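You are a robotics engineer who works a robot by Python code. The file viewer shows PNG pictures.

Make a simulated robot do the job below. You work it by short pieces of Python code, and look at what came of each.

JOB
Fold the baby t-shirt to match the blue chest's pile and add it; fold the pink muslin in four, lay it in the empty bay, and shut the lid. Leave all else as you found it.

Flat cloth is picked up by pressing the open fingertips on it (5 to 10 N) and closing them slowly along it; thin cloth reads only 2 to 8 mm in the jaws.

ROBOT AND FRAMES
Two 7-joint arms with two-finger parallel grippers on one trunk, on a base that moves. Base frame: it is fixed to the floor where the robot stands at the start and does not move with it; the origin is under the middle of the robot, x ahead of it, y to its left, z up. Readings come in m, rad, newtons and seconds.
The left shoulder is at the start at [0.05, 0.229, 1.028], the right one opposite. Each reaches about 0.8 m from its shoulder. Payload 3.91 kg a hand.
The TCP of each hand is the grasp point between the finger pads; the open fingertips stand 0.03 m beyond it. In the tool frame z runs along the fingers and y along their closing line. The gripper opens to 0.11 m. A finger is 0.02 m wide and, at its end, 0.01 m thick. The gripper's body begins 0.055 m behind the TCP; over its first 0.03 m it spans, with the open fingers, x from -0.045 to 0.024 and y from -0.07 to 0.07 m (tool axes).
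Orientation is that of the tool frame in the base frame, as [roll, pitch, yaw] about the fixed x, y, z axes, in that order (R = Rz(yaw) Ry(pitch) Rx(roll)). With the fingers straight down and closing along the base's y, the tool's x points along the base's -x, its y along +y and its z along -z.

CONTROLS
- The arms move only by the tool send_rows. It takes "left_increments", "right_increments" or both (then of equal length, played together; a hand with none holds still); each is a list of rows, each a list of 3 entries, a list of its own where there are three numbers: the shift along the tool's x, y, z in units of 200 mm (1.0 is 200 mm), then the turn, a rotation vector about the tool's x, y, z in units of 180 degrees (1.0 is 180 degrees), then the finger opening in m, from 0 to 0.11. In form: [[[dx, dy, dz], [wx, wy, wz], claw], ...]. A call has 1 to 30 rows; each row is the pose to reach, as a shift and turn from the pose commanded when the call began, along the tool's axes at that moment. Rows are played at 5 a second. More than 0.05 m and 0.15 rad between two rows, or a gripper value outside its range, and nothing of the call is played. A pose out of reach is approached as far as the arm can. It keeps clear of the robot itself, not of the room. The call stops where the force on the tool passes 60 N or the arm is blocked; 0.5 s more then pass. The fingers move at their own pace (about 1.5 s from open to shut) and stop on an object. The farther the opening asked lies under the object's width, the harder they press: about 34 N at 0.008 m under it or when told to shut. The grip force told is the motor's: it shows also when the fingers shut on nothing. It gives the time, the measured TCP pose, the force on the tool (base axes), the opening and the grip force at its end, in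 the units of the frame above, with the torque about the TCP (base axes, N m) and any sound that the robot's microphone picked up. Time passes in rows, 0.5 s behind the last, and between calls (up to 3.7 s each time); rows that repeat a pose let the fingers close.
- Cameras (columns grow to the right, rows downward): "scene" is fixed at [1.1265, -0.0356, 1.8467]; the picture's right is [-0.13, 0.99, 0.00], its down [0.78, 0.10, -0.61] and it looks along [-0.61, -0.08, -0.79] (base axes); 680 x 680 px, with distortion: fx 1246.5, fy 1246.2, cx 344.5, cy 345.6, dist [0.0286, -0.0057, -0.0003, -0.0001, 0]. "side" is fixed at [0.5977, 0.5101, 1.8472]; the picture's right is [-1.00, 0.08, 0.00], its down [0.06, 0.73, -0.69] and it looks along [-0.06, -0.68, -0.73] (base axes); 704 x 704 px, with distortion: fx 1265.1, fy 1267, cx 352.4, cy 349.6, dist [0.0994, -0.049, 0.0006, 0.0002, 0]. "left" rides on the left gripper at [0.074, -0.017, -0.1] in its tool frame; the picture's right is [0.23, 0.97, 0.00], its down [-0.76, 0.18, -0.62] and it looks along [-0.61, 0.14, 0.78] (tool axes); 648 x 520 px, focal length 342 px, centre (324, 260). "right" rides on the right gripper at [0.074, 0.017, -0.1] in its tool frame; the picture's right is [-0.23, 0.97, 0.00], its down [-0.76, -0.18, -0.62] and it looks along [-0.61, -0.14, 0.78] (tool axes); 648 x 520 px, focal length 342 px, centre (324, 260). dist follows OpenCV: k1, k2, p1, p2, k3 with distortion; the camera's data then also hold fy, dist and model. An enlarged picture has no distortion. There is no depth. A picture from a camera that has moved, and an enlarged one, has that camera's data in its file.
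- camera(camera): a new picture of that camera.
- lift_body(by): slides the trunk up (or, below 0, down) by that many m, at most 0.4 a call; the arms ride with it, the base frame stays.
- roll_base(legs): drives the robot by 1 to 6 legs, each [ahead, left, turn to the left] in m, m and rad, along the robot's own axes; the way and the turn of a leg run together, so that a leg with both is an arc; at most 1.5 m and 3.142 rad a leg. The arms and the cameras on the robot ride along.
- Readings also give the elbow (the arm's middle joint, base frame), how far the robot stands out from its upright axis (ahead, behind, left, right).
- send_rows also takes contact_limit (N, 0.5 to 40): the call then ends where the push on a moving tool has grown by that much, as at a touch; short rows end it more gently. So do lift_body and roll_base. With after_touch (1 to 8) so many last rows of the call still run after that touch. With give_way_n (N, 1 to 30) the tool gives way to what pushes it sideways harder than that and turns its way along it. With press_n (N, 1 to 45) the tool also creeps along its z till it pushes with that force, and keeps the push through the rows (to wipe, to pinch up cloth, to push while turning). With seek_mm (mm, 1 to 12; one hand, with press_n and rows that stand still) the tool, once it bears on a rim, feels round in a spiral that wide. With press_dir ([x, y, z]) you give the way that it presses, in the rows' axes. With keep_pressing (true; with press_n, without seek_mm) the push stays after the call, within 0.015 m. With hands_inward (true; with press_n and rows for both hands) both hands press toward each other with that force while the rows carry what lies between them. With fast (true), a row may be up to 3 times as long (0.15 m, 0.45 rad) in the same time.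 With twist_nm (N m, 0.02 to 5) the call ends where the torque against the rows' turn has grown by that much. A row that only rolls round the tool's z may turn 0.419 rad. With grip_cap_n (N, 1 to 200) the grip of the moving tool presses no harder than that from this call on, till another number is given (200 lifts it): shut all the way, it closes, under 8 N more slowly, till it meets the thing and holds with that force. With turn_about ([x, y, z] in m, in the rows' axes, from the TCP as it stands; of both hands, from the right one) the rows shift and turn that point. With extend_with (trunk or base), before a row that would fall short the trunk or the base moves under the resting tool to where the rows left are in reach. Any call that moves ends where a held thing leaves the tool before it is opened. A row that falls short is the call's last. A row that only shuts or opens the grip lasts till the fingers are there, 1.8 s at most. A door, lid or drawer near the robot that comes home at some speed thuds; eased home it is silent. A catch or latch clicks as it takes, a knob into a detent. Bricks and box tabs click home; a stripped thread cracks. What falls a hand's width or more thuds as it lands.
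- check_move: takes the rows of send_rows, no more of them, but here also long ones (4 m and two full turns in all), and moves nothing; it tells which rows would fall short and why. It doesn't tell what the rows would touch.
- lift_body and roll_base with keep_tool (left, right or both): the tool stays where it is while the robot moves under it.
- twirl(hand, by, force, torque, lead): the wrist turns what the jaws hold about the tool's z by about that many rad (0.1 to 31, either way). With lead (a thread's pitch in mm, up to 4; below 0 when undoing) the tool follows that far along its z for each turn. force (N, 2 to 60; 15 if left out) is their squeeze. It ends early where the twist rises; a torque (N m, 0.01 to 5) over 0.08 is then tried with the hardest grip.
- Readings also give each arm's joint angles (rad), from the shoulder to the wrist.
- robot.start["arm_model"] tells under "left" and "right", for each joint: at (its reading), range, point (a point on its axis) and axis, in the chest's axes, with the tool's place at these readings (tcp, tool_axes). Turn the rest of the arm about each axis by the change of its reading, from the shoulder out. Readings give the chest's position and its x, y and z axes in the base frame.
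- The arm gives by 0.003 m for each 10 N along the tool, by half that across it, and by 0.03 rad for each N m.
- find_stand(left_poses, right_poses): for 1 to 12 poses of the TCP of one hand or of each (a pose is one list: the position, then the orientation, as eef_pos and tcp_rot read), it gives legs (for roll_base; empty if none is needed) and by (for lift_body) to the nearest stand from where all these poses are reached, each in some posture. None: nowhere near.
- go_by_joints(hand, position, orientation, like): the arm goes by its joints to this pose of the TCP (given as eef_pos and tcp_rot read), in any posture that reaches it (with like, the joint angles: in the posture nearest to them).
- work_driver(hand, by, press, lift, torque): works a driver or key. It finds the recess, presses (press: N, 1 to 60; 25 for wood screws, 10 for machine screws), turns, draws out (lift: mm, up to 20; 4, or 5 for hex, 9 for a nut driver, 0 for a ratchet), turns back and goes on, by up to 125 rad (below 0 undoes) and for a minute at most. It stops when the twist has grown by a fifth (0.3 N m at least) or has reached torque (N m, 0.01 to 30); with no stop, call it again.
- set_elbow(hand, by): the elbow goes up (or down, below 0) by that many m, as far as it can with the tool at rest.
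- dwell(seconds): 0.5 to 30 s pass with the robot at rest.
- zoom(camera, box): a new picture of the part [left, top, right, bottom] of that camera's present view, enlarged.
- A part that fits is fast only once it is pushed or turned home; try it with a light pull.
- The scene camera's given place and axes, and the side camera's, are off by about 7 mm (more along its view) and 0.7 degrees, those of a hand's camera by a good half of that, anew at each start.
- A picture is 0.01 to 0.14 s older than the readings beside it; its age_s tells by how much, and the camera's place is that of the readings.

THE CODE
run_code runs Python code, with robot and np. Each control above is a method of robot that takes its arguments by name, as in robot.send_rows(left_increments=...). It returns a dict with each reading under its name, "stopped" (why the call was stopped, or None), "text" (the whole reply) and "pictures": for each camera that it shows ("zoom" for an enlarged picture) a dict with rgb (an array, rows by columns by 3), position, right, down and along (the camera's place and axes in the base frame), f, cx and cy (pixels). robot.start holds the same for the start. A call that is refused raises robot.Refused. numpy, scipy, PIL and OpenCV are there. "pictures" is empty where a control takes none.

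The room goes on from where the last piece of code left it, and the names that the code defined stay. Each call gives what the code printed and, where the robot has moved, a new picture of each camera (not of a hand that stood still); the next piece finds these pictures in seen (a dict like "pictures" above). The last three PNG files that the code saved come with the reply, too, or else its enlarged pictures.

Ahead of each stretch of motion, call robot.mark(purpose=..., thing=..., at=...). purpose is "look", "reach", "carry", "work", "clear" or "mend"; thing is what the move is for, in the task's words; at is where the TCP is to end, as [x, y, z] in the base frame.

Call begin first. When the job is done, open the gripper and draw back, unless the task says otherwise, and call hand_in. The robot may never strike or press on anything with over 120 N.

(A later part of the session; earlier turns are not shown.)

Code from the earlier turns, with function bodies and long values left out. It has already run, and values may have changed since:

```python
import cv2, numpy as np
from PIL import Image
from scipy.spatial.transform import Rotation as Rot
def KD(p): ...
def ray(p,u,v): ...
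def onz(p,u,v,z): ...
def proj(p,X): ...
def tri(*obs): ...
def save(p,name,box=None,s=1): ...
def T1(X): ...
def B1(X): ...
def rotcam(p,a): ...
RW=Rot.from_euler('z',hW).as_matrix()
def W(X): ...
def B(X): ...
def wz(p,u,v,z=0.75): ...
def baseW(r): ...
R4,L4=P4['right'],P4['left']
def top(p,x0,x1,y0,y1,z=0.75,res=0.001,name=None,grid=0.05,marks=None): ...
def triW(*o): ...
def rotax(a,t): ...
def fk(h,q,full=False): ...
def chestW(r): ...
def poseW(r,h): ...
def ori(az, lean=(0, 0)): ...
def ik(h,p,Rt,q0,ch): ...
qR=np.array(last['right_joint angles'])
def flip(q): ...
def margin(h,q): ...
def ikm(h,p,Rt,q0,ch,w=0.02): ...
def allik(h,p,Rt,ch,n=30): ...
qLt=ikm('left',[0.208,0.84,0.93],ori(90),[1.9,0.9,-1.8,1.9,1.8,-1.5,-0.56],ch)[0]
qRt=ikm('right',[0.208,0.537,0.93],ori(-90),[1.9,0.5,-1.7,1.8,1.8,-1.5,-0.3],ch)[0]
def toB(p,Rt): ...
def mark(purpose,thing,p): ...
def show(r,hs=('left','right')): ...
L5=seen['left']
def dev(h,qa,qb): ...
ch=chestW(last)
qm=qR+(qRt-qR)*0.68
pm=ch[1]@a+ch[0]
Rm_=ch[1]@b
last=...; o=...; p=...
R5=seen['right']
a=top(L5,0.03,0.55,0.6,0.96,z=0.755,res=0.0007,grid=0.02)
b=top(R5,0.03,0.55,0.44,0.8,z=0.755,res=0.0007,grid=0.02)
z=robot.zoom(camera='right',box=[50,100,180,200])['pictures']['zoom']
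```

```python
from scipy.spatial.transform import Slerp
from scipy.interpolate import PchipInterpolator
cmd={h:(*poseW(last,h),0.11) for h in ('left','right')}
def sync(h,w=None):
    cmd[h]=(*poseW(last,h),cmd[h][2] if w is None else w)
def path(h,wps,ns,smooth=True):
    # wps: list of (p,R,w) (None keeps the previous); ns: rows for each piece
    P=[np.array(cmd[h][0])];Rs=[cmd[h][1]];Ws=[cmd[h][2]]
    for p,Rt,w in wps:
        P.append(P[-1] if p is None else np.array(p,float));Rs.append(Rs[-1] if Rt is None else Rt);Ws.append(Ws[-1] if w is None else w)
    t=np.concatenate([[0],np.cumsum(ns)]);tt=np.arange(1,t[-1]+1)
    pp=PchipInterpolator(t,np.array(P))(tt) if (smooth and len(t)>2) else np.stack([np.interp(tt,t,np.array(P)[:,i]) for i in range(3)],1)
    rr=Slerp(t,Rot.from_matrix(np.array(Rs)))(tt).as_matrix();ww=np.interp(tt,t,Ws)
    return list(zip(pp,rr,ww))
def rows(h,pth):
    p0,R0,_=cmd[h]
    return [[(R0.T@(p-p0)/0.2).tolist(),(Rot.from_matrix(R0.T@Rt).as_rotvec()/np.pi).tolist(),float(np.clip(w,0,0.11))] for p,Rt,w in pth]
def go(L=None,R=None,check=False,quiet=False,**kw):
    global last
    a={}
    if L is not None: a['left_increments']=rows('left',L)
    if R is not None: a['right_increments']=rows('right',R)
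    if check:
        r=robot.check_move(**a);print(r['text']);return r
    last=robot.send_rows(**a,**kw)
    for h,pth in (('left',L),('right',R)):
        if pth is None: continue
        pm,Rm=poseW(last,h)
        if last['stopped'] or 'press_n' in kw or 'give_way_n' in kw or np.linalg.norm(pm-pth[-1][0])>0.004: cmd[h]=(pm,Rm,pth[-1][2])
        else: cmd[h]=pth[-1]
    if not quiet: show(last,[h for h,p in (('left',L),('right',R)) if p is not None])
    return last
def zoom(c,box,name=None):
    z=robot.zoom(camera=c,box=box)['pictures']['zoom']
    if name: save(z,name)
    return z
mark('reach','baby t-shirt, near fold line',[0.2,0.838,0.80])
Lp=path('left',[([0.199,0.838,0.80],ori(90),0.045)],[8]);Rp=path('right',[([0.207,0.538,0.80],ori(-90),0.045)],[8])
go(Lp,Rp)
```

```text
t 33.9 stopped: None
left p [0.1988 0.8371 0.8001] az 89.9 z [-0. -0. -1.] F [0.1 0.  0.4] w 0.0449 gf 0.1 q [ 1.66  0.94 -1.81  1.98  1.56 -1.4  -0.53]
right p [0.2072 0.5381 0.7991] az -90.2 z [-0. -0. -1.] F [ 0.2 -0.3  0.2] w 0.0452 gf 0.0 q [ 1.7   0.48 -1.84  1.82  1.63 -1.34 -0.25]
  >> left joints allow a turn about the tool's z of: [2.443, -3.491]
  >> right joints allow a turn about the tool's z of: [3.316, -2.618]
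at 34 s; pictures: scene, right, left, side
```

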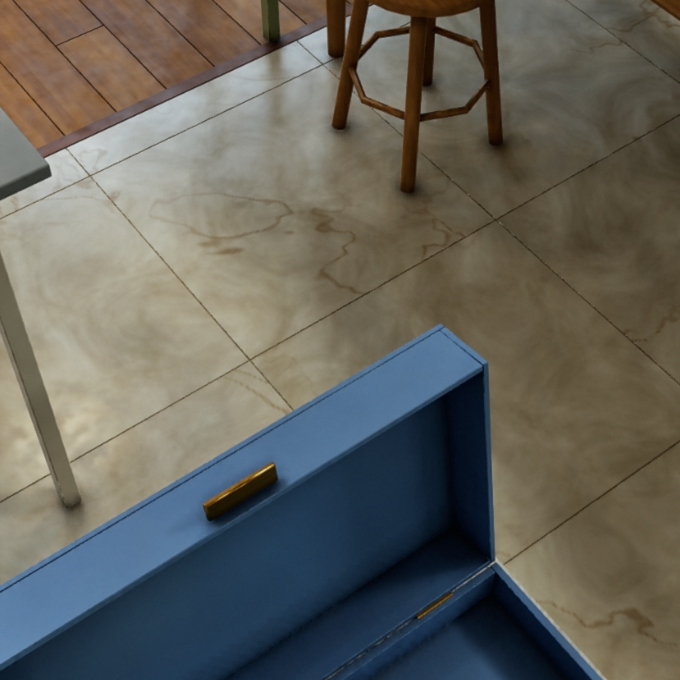

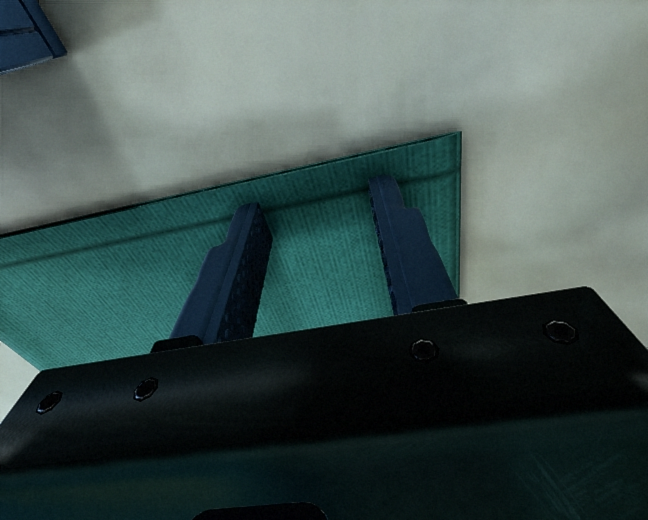

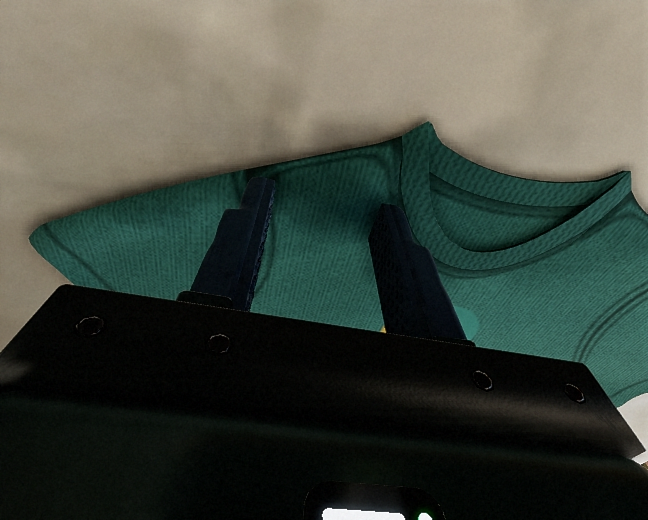

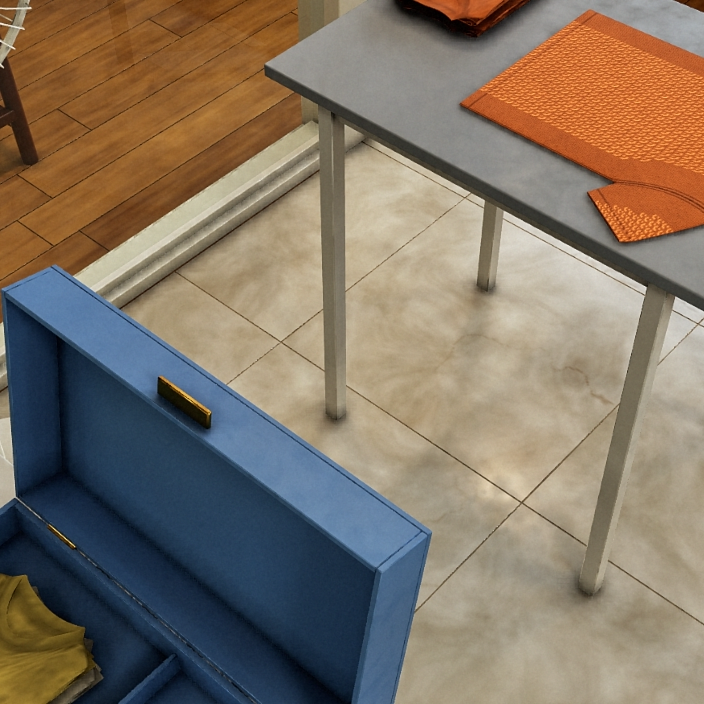

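```python
R6,L6=seen['right'],seen['left']
print('R tips',wz(R6,258,203,0.769),wz(R6,370,179,0.769),'hem corner',wz(R6,462,131,0.755),'hem',wz(R6,300,168,0.757))
print('L tips',wz(L6,276,180,0.77),wz(L6,381,205,0.77),'neck',wz(L6,430,122,0.755),wz(L6,630,171,0.755),'sleeve tip',wz(L6,29,239,0.755),'shoulder edge',wz(L6,247,170,0.755),wz(L6,330,154,0.755))
print('neck z',triW((L5,370,67),(L6,430,122)),triW((L5,491,99),(L6,630,171)),triW((L5,127,147),(L6,29,239)),'hem',triW((R5,404,71),(R6,462,131)))
```

```text
R tips [0.2339 0.5284 0.769 ] [0.185  0.5285 0.769 ] hem corner [0.1439 0.5228 0.755 ] hem [0.2139 0.5221 0.757 ]
L tips [0.1753 0.8457 0.77  ] [0.2212 0.8443 0.77  ] neck [0.2329 0.878  0.755 ] [0.3293 0.8783 0.755 ] sleeve tip [0.0539 0.7764 0.755 ] shoulder edge [0.1613 0.8401 0.755 ] [0.1959 0.8557 0.755 ]
neck z (array([0.2306, 0.8793, 0.7612]), [0.0001, 0.0001]) (array([0.3236, 0.8795, 0.7605]), [0.0, 0.0]) (array([0.0591, 0.7817, 0.7608]), [0.0002, 0.0002]) hem (array([0.1454, 0.5211, 0.7595]), [0.0002, 0.0002])
at 34 s; pictures: none, as the robot has not moved
```

```python
mark('work','baby t-shirt, pinch the near fold line',[0.2,0.838,0.787])
Lp=path('left',[([0.199,0.8375,0.796],None,None),(None,None,None),(None,None,0.0),(None,None,None)],[1,8,10,2],smooth=False)
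Rp=path('right',[([0.204,0.537,0.796],None,None),(None,None,None),(None,None,0.0),(None,None,None)],[1,8,10,2],smooth=False)
go(Lp,Rp,press_n=8)
zoom('right',[200,90,480,320],'a.png');zoom('left',[190,90,470,320],'b.png')
```

```text
t 58.9 stopped: None
left p [0.1992 0.8364 0.7923] az 89.9 z [ 0.01 -0.01 -1.  ] F [ 0.2 -0.3  7.7] w 0.005 gf 5.5 q [ 1.64  0.93 -1.8   1.98  1.53 -1.39 -0.52]
right p [0.205  0.5369 0.7954] az -90.1 z [ 0. -0. -1.] F [0.1 0.2 7.8] w 0.0048 gf 5.4 q [ 1.68  0.49 -1.84  1.83  1.61 -1.34 -0.25]
  >> left joints allow a turn about the tool's z of: [2.443, -3.491]
  >> right joints allow a turn about the tool's z of: [3.316, -2.618]
at 59 s; pictures: scene, right, left, side, a.png, b.png
```

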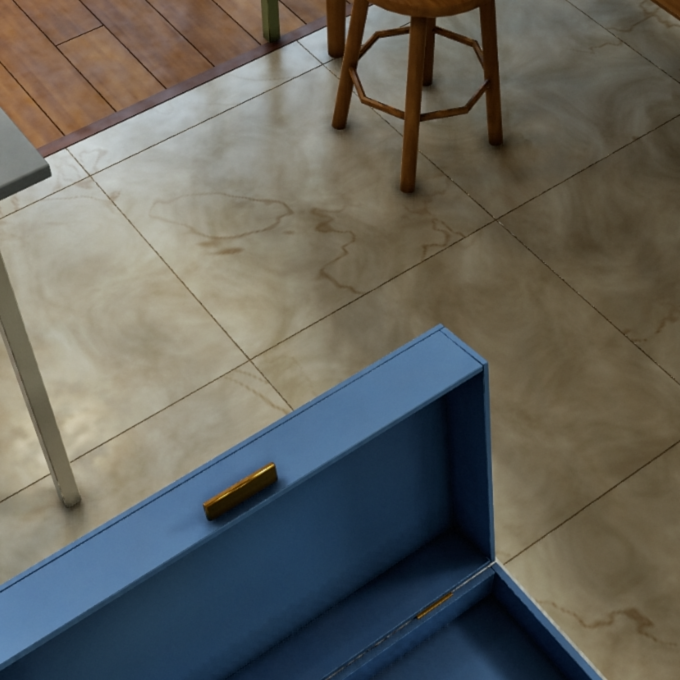

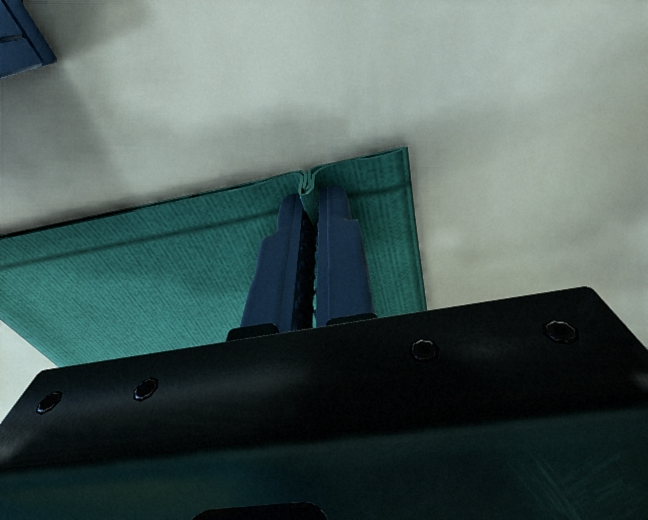

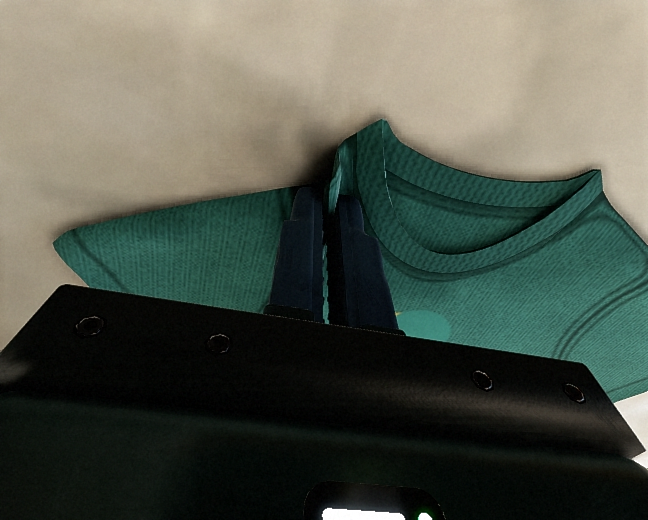

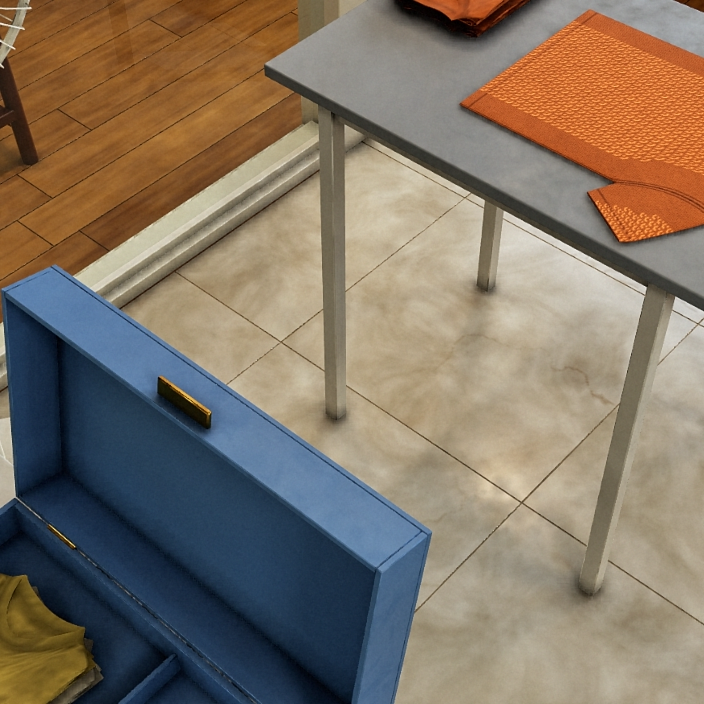

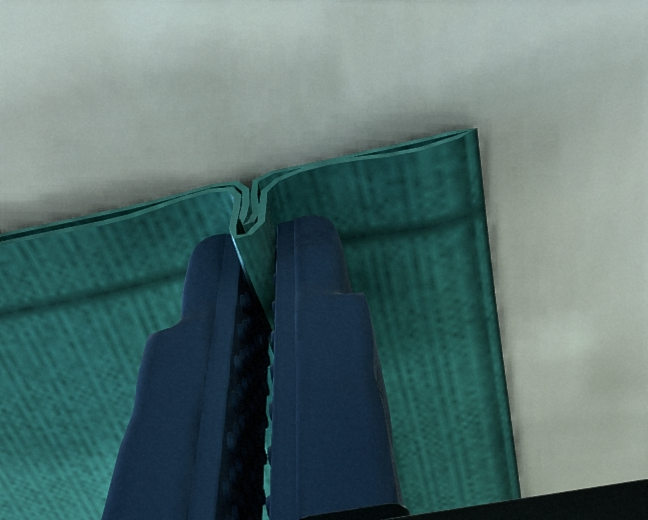

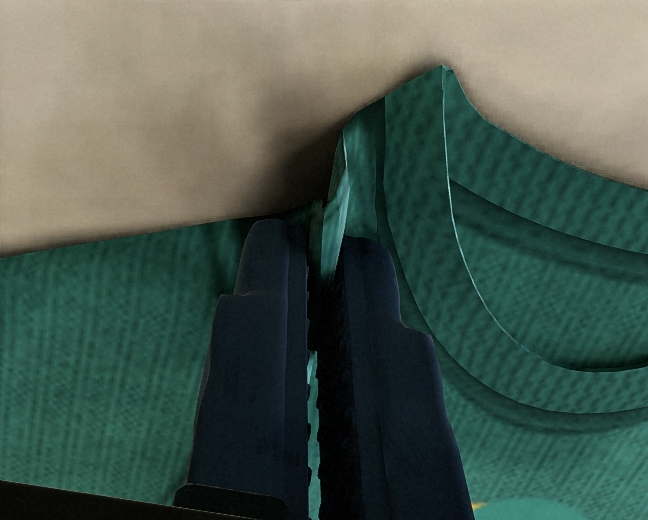

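```python
mark('work','baby t-shirt, lift by the fold line',[0.125,0.838,1.09])
YL,YR=0.8385,0.535
Lp=path('left',[([0.199,0.837,0.805],ori(90),0),([0.195,YL,0.87],None,0),([0.165,YL,0.99],None,0),([0.125,YL,1.088],None,0)],[3,6,8,10])
Rp=path('right',[([0.205,0.5365,0.808],ori(-90),0),([0.201,YR,0.873],None,0),([0.171,YR,0.993],None,0),([0.131,YR,1.091],None,0)],[3,6,8,10])
go(Lp,Rp)
```

```text
t 64.7 stopped: None
left p [0.1267 0.8383 1.0843] az 90.2 z [-0.01 -0.   -1.  ] F [ 0.  -1.1 -0.2] w 0.0048 gf 3.6 q [ 2.3   0.92 -1.61  1.92  2.2  -1.91 -0.47]
right p [0.1314 0.5352 1.0866] az -89.9 z [-0.01 -0.   -1.  ] F [-0.2  1.4 -0.3] w 0.0048 gf 5.2 q [ 2.18  0.5  -1.47  1.77  2.2  -1.83 -0.19]
  >> left joints allow a turn about the tool's z of: [2.618, -3.84]
  >> right joints allow a turn about the tool's z of: [3.84, -2.793]
at 65 s; pictures: scene, right, left, side
```

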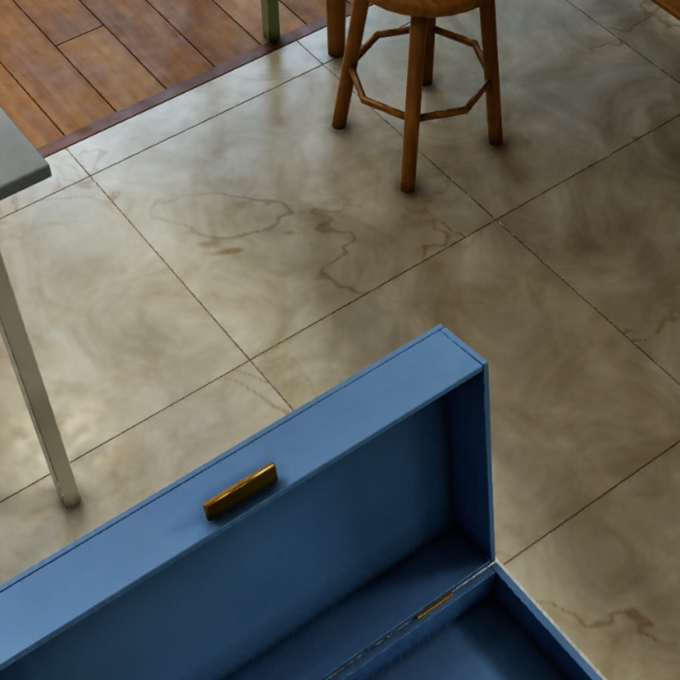

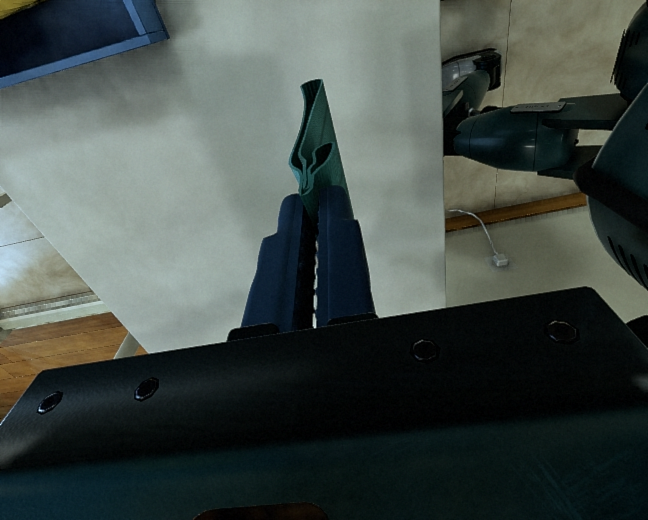

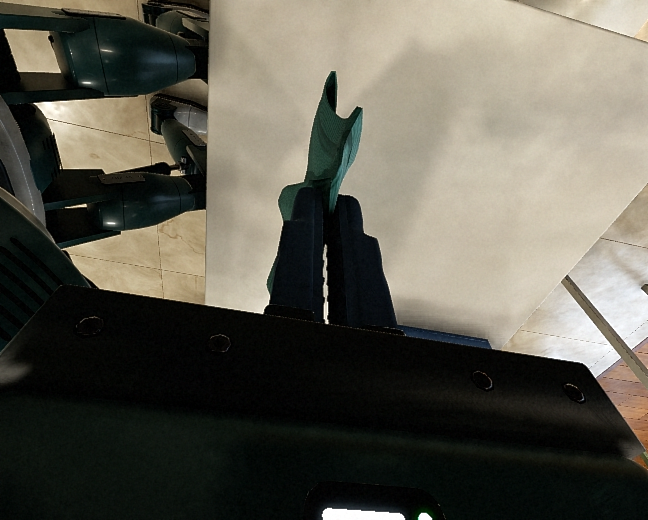

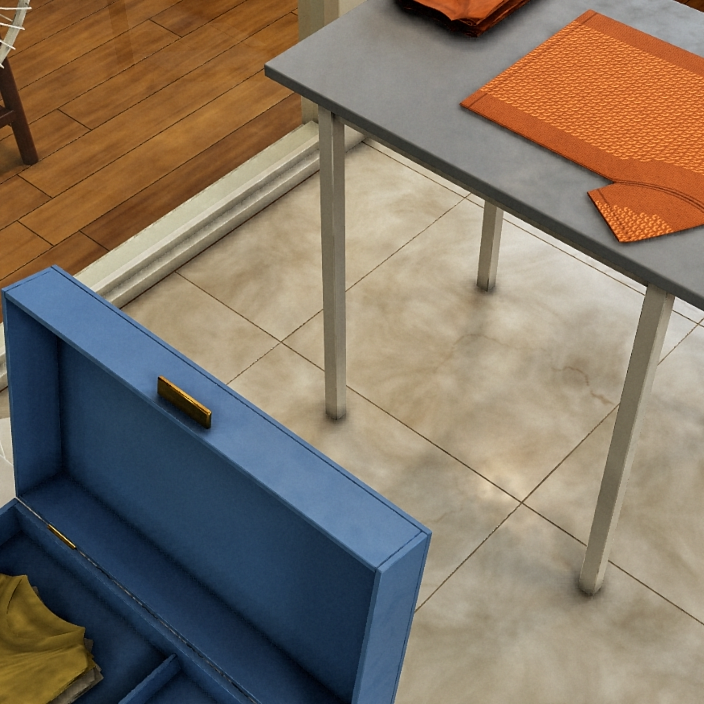

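```python
zr=zoom('right',[230,65,420,225],'a.png');zl=zoom('left',[230,55,440,230],'b.png')
print(proj(zr,B([[0.131,0.523,z] for z in (1.057,1.0,0.9,0.85,0.76)])))
print(proj(zl,B([[0.127,0.78,z] for z in (1.057,1.0,0.93,0.85,0.78,0.76)])))
```

```text
[[299.4795 386.0144]
 [301.8039 234.9041]
 [303.9882  92.9006]
 [304.6583  49.3405]
 [305.5112  -6.108 ]]
[[226.2831 741.5195]
 [240.9672 556.2306]
 [252.6422 408.9118]
 [261.4385 297.9181]
 [266.8723 229.3519]
 [268.1613 213.087 ]]
at 65 s; pictures: a.png, b.png
```

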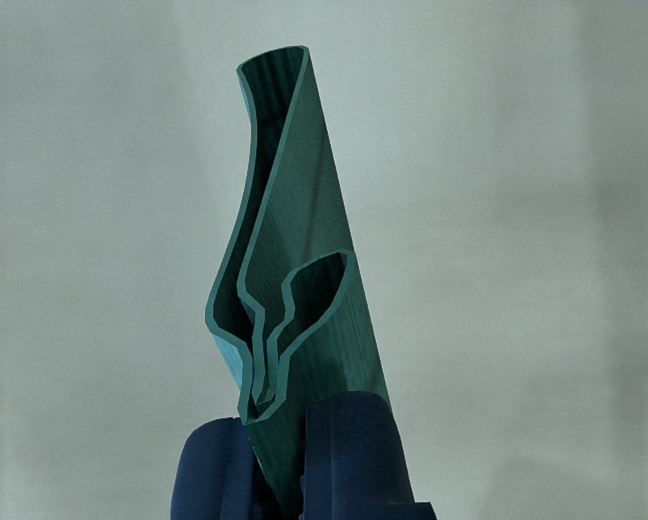

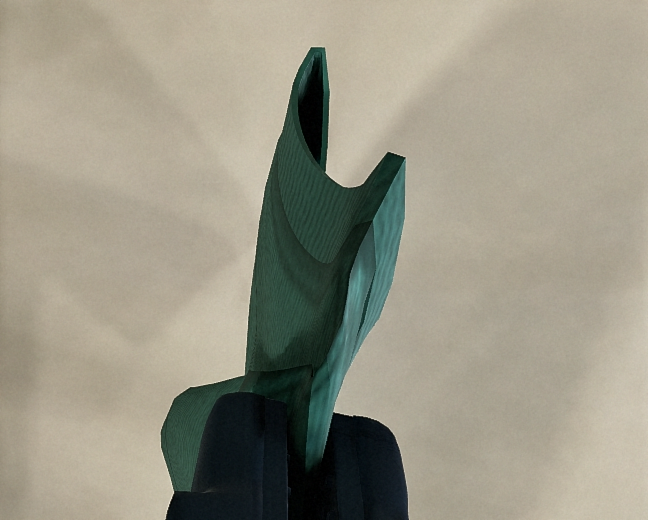

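```python
mark('work','baby t-shirt, lay the far side down',[0.305,0.838,0.915])
YL,YR=0.838,0.5355
def both(wps,ns,dx=0.005,dz=0.003):
    Lp=path('left',[([x,YL,z],ori(90),0) for x,z in wps],ns);Rp=path('right',[([x+dx,YR,z+dz],ori(-90),0) for x,z in wps],ns);return Lp,Rp
go(*both([(0.14,1.064),(0.215,0.995),(0.30,0.918)],[4,11,13]))
zr=zoom('right',[220,50,500,270],'a.png');zl=zoom('left',[140,55,420,280],'b.png')
```

```text
t 71.4 stopped: None
left p [0.3002 0.8386 0.9174] az 90.1 z [-0.    0.01 -1.  ] F [-0.2 -0.9  0.2] w 0.0048 gf 4.1 q [ 1.88  0.71 -1.79  1.5   1.81 -1.59 -0.8 ]
right p [0.3053 0.5358 0.921 ] az -90.0 z [ 0. -0. -1.] F [0.1 0.7 0. ] w 0.0048 gf 5.9 q [ 1.82  0.36 -1.69  1.35  1.8  -1.59 -0.59]
  >> left joints allow a turn about the tool's z of: [2.094, -3.84]
  >> right joints allow a turn about the tool's z of: [3.665, -2.269]
at 72 s; pictures: scene, right, left, side, a.png, b.png
```

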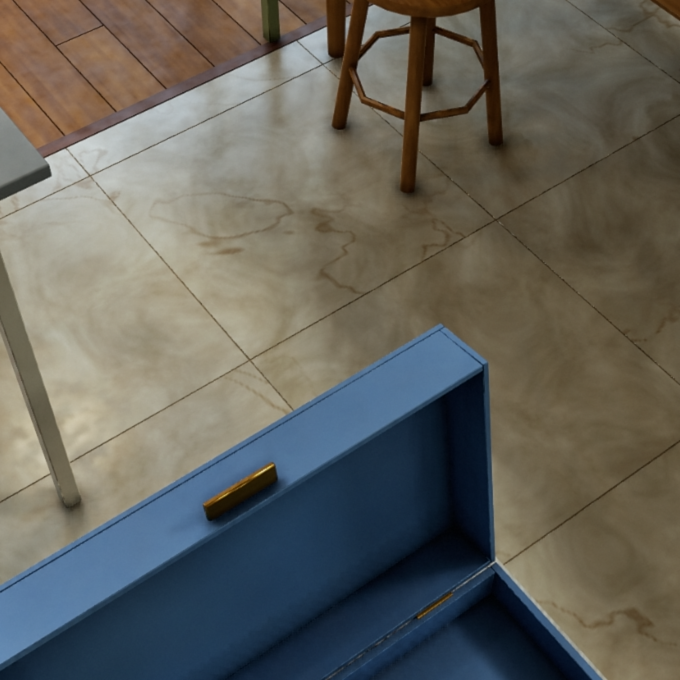

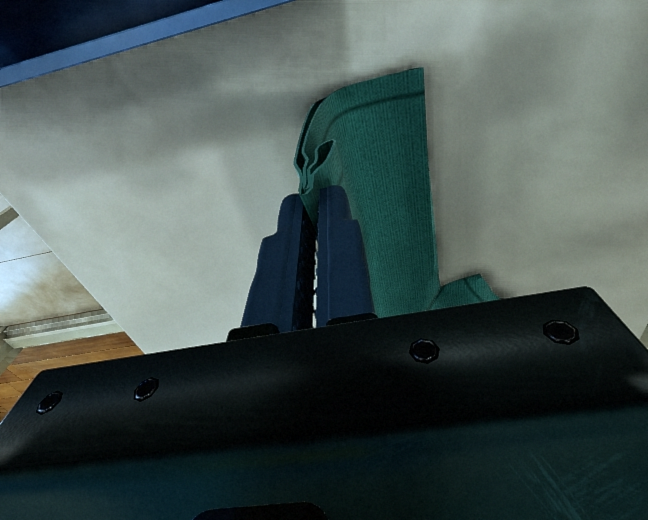

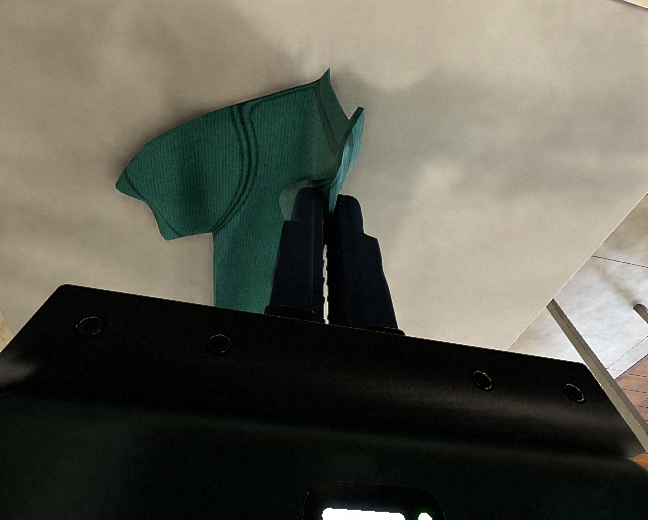

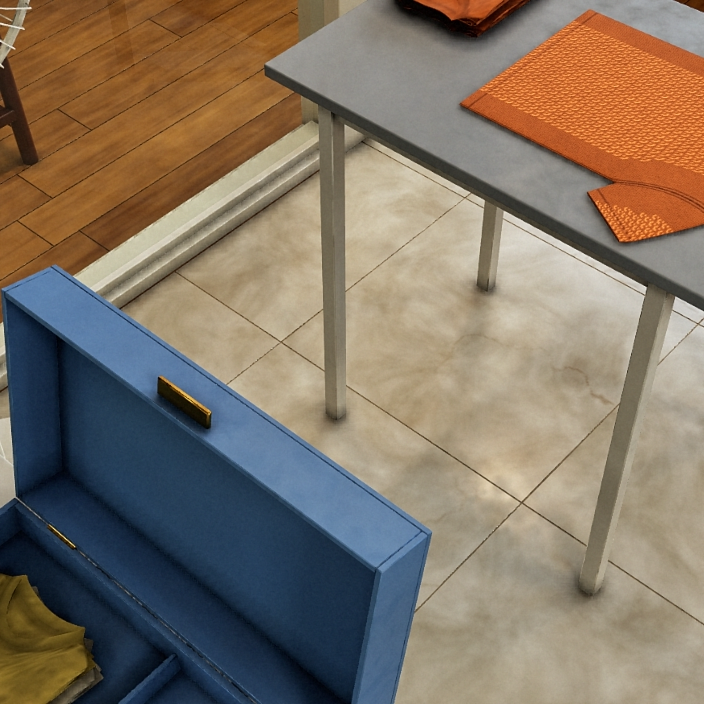

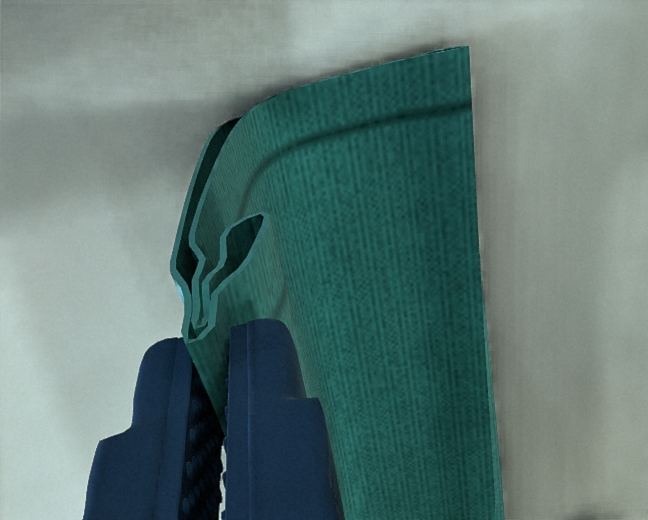

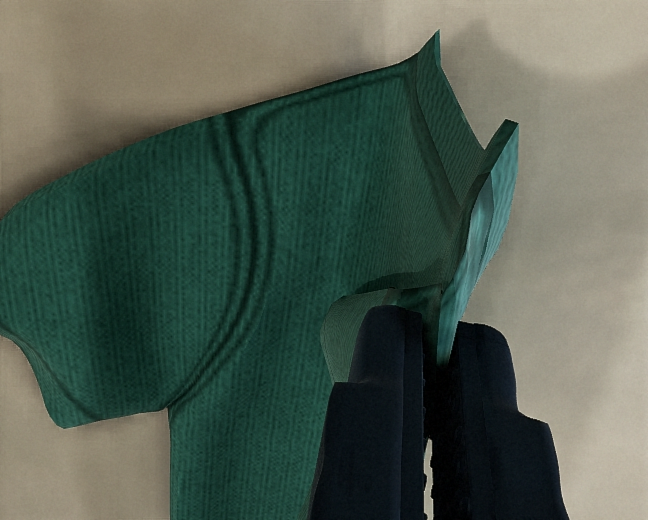

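```python
R7,L7=seen['right'],seen['left']
print('R hem corner',wz(R7,423,68,0.763),'armpit',wz(R7,440,286,0.763),'sleeve low',wz(R7,481,274,0.764))
print('L armpit',wz(L7,213,233,0.763),'edge',wz(L7,214,304,0.763),'tip',wz(L7,115,186,0.763),'low',wz(L7,166,240,0.764),'seam',wz(L7,240,102,0.763))
print(triW((R7,440,286),(L7,213,233)),triW((R7,481,274),(L7,166,240)))
a=top(L7,0.08,0.4,0.66,0.92,z=0.763,res=0.0005,grid=0.02);b=top(R7,0.08,0.4,0.48,0.76,z=0.763,res=0.0005,grid=0.02)
Image.fromarray(np.hstack([np.array(a),np.array(b)])).save('a.png')
```

```text
R hem corner [0.2335 0.5176 0.763 ] armpit [0.2269 0.7233 0.763 ] sleeve low [0.187  0.7148 0.764 ]
L armpit [0.2232 0.723  0.763 ] edge [0.2271 0.6316 0.763 ] tip [0.1441 0.7514 0.763 ] low [0.1822 0.7062 0.764 ] seam [0.2382 0.8388 0.763 ]
(array([0.2252, 0.7235, 0.7633]), [0.0018, 0.0018]) (array([0.1865, 0.7108, 0.7689]), [0.0022, 0.0022])
at 72 s; pictures: a.png
```

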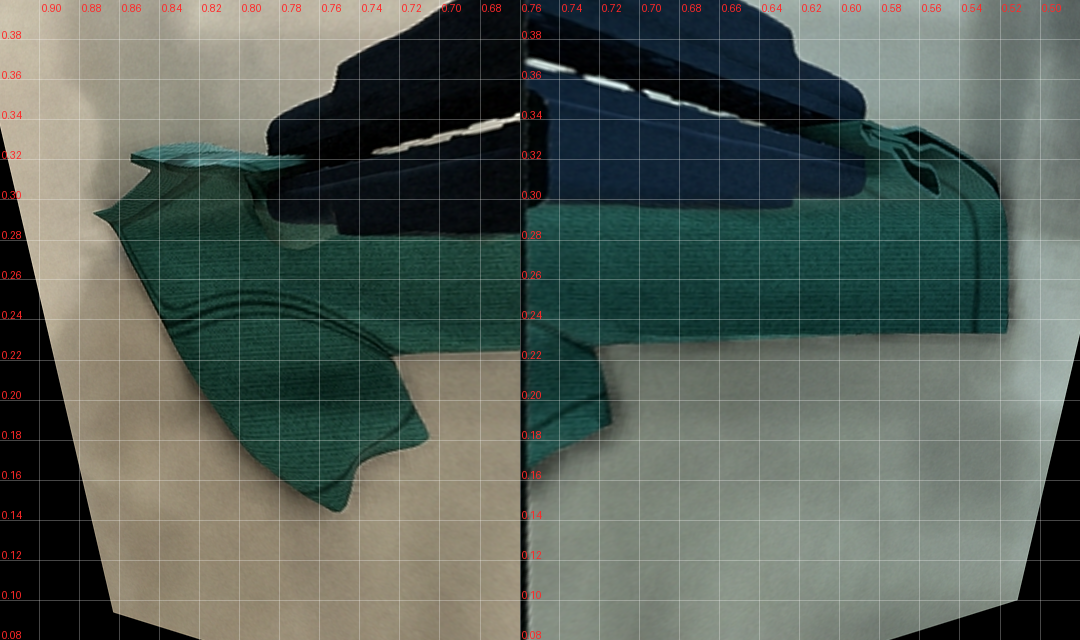

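```python
ZT=0.76
def tip(p,Rt,w): return (np.array(p,float)-0.03*Rt[:,2],Rt,w)
wp=[(0.276,0.134,12),(0.246,0.116,24),(0.203,0.076,30),(0.168,0.042,30),(0.150,0.020,30)]
dxs=[0.005,0.007,0.010,0.012,0.013];ns=[4,5,7,7,6]
Lp=path('left',[tip([x,YL,ZT+h],ori(90,(t,0)),0) for x,h,t in wp],ns)
Rp=path('right',[tip([x+d,YR,ZT+h+0.003],ori(-90,(t,0)),0) for (x,h,t),d in zip(wp,dxs)],ns)
go(Lp,Rp,check=True)
ch=chestW(last)
for h,pp in (('left',Lp),('right',Rp)):
    q,e1,e2,pts=ikm(h,pp[-1][0],pp[-1][1],last[h+'_joint angles'],ch);print(q.round(2),e1,pts[3].round(2),pts[5].round(2))
```

```text
left hand would fall short: row 24, 25, 26, 27, 28, 29 (row 24: joint 4 at its end (1 is at the shoulder); short by 0.004 m and 0.0 rad; the last pose is in reach with the trunk moved by 0.05 m; with extend_with the robot looks for a place from which the rows are in reach)
[ 1.26  1.18 -1.5   2.5   0.85 -1.43 -0.2 ] 0.010253390505663075 [-0.03  1.12  0.99] [0.06 0.84 0.97]
[ 1.68  0.51 -1.89  2.35  0.94 -1.48  0.36] 1.9672980693294622e-05 [0.11 0.25 1.05] [0.05 0.54 0.97]
at 72 s; pictures: scene, side
```

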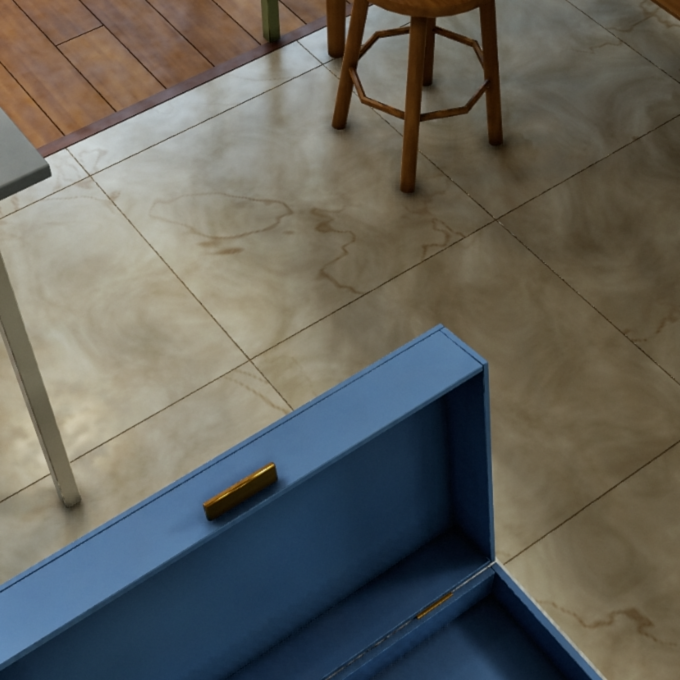

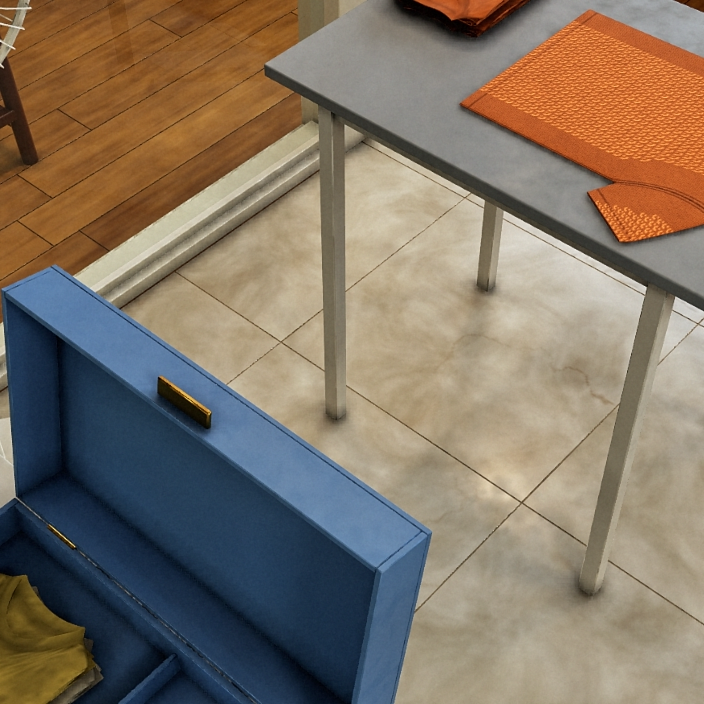

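```python
wp=[(0.276,0.134,12,12),(0.246,0.116,22,24),(0.203,0.076,24,28),(0.168,0.042,19,28),(0.150,0.020,14,28)]
Lp=path('left',[tip([x,YL,ZT+h],ori(90,(t,0)),0) for x,h,t,_ in wp],ns)
Rp=path('right',[tip([x+d,YR,ZT+h+0.003],ori(-90,(t,0)),0) for (x,h,_,t),d in zip(wp,dxs)],ns)
r=go(Lp,Rp,check=True)
if 'fall short' not in r['text']:
    mark('work','baby t-shirt, fold both sides under',Lp[-1][0])
    go(Lp,Rp)
    R8=robot.camera(camera='right')['pictures']['right'];L8=robot.camera(camera='left')['pictures']['left']
    a=top(L8,0.08,0.34,0.68,0.92,z=0.772,res=0.0005,grid=0.02);b=top(R8,0.08,0.34,0.48,0.72,z=0.772,res=0.0005,grid=0.02)
    Image.fromarray(np.hstack([np.array(a),np.array(b)])).save('a.png')
```

```text
every row is in reach
t 78.2 stopped: None
left p [0.1426 0.839  0.8083] az 89.8 z [ 0.24  0.   -0.97] F [ 0.2 -1.3  0.4] w 0.0048 gf 3.8 q [ 1.81  1.09 -1.98  2.37  1.27 -1.3  -0.25]
right p [0.1499 0.5356 0.8098] az -89.9 z [ 0.47 -0.   -0.88] F [-0.7  0.9 -0.3] w 0.0046 gf 5.4 q [ 1.76  0.5  -1.95  2.33  1.02 -1.4   0.36]
  >> left joints allow a turn about the tool's z of: [2.793, -3.316]
  >> right joints allow a turn about the tool's z of: [3.142, -3.84]
at 78 s; pictures: scene, right, left, side, a.png
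```

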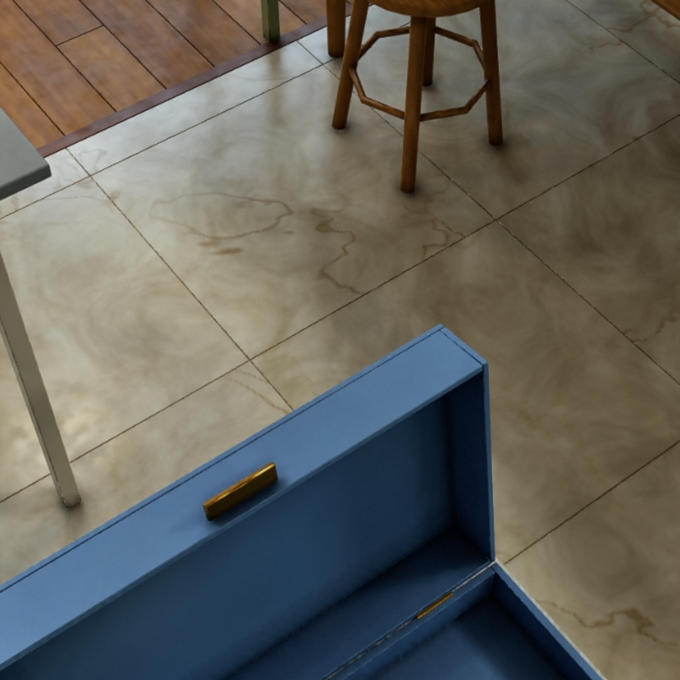

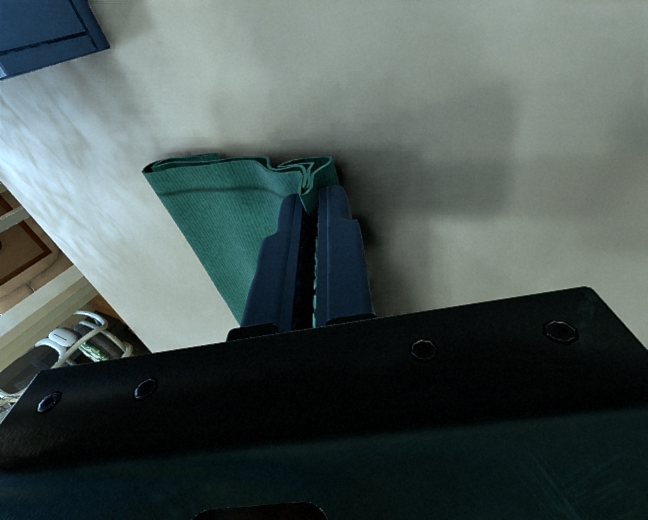

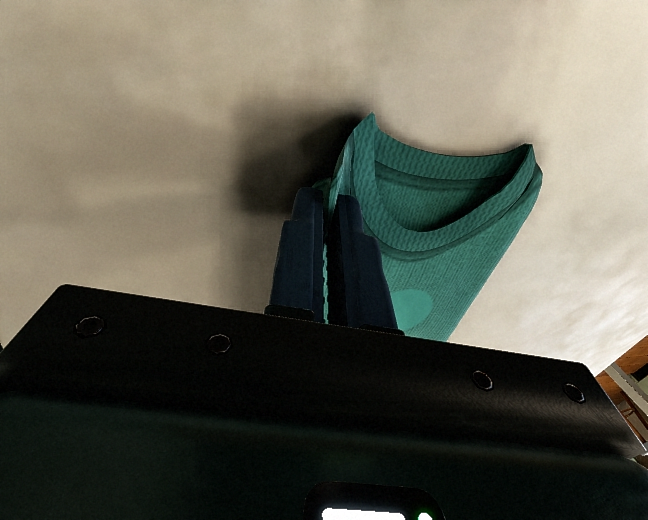

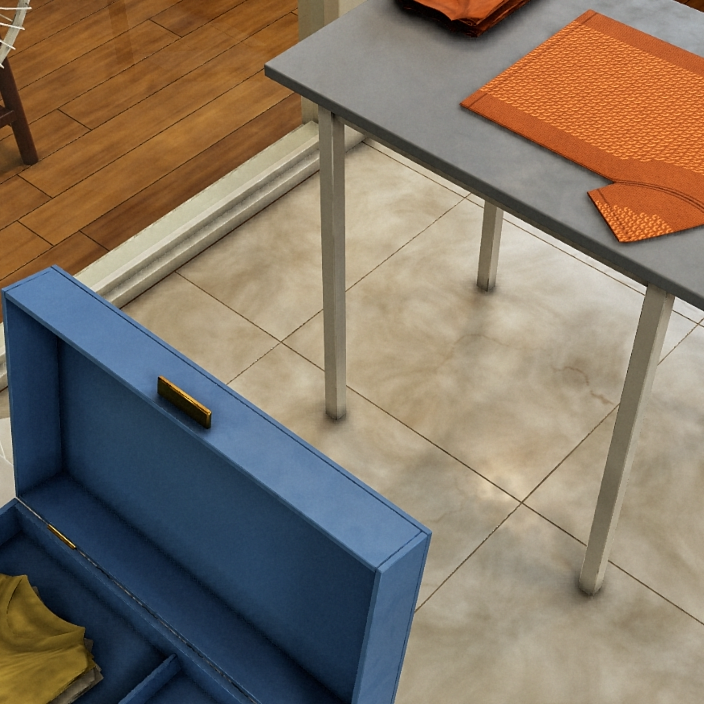

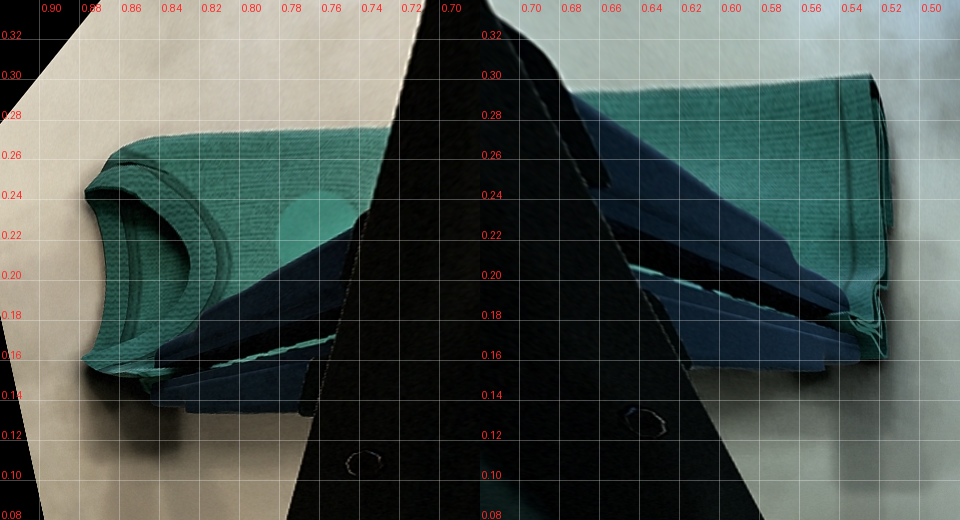

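```python
zr=zoom('right',[135,120,365,250],'a.png')
```

```text
at 78 s; pictures: a.png
```

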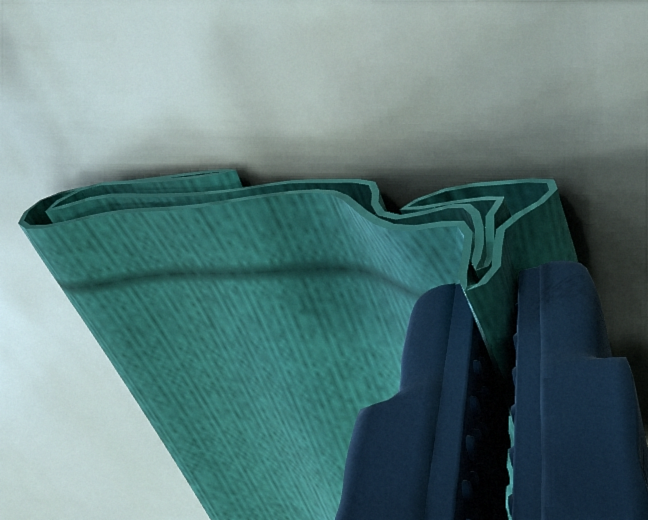

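```python
Lp=path('left',[tip([0.141,YL,ZT+0.017],ori(90,(14,0)),0)],[6])
Rp=path('right',[tip([0.150,YR,ZT+0.024],ori(-90,(34,0)),0)],[6])
r=go(Lp,Rp,check=True)
if 'fall short' not in r['text']:
    mark('work','baby t-shirt, fold both sides under',Lp[-1][0])
    go(Lp,Rp)
    zr=zoom('right',[135,120,365,250],'a.png')
```

```text
every row is in reach
t 79.9 stopped: None
left p [0.1333 0.8391 0.8049] az 89.8 z [ 0.24  0.   -0.97] F [ 0.  -1.3  0.1] w 0.0048 gf 3.5 q [ 1.8   1.11 -1.98  2.41  1.24 -1.3  -0.23]
right p [0.1341 0.5354 0.8092] az -89.8 z [ 0.56 -0.   -0.83] F [-0.8  1.3 -0.7] w 0.0046 gf 5.2 q [ 1.75  0.46 -1.99  2.42  0.87 -1.49  0.5 ]
  >> left joints allow a turn about the tool's z of: [2.793, -3.316]
  >> right joints allow a turn about the tool's z of: [3.142, -4.189]
at 80 s; pictures: scene, right, left, side, a.png
```

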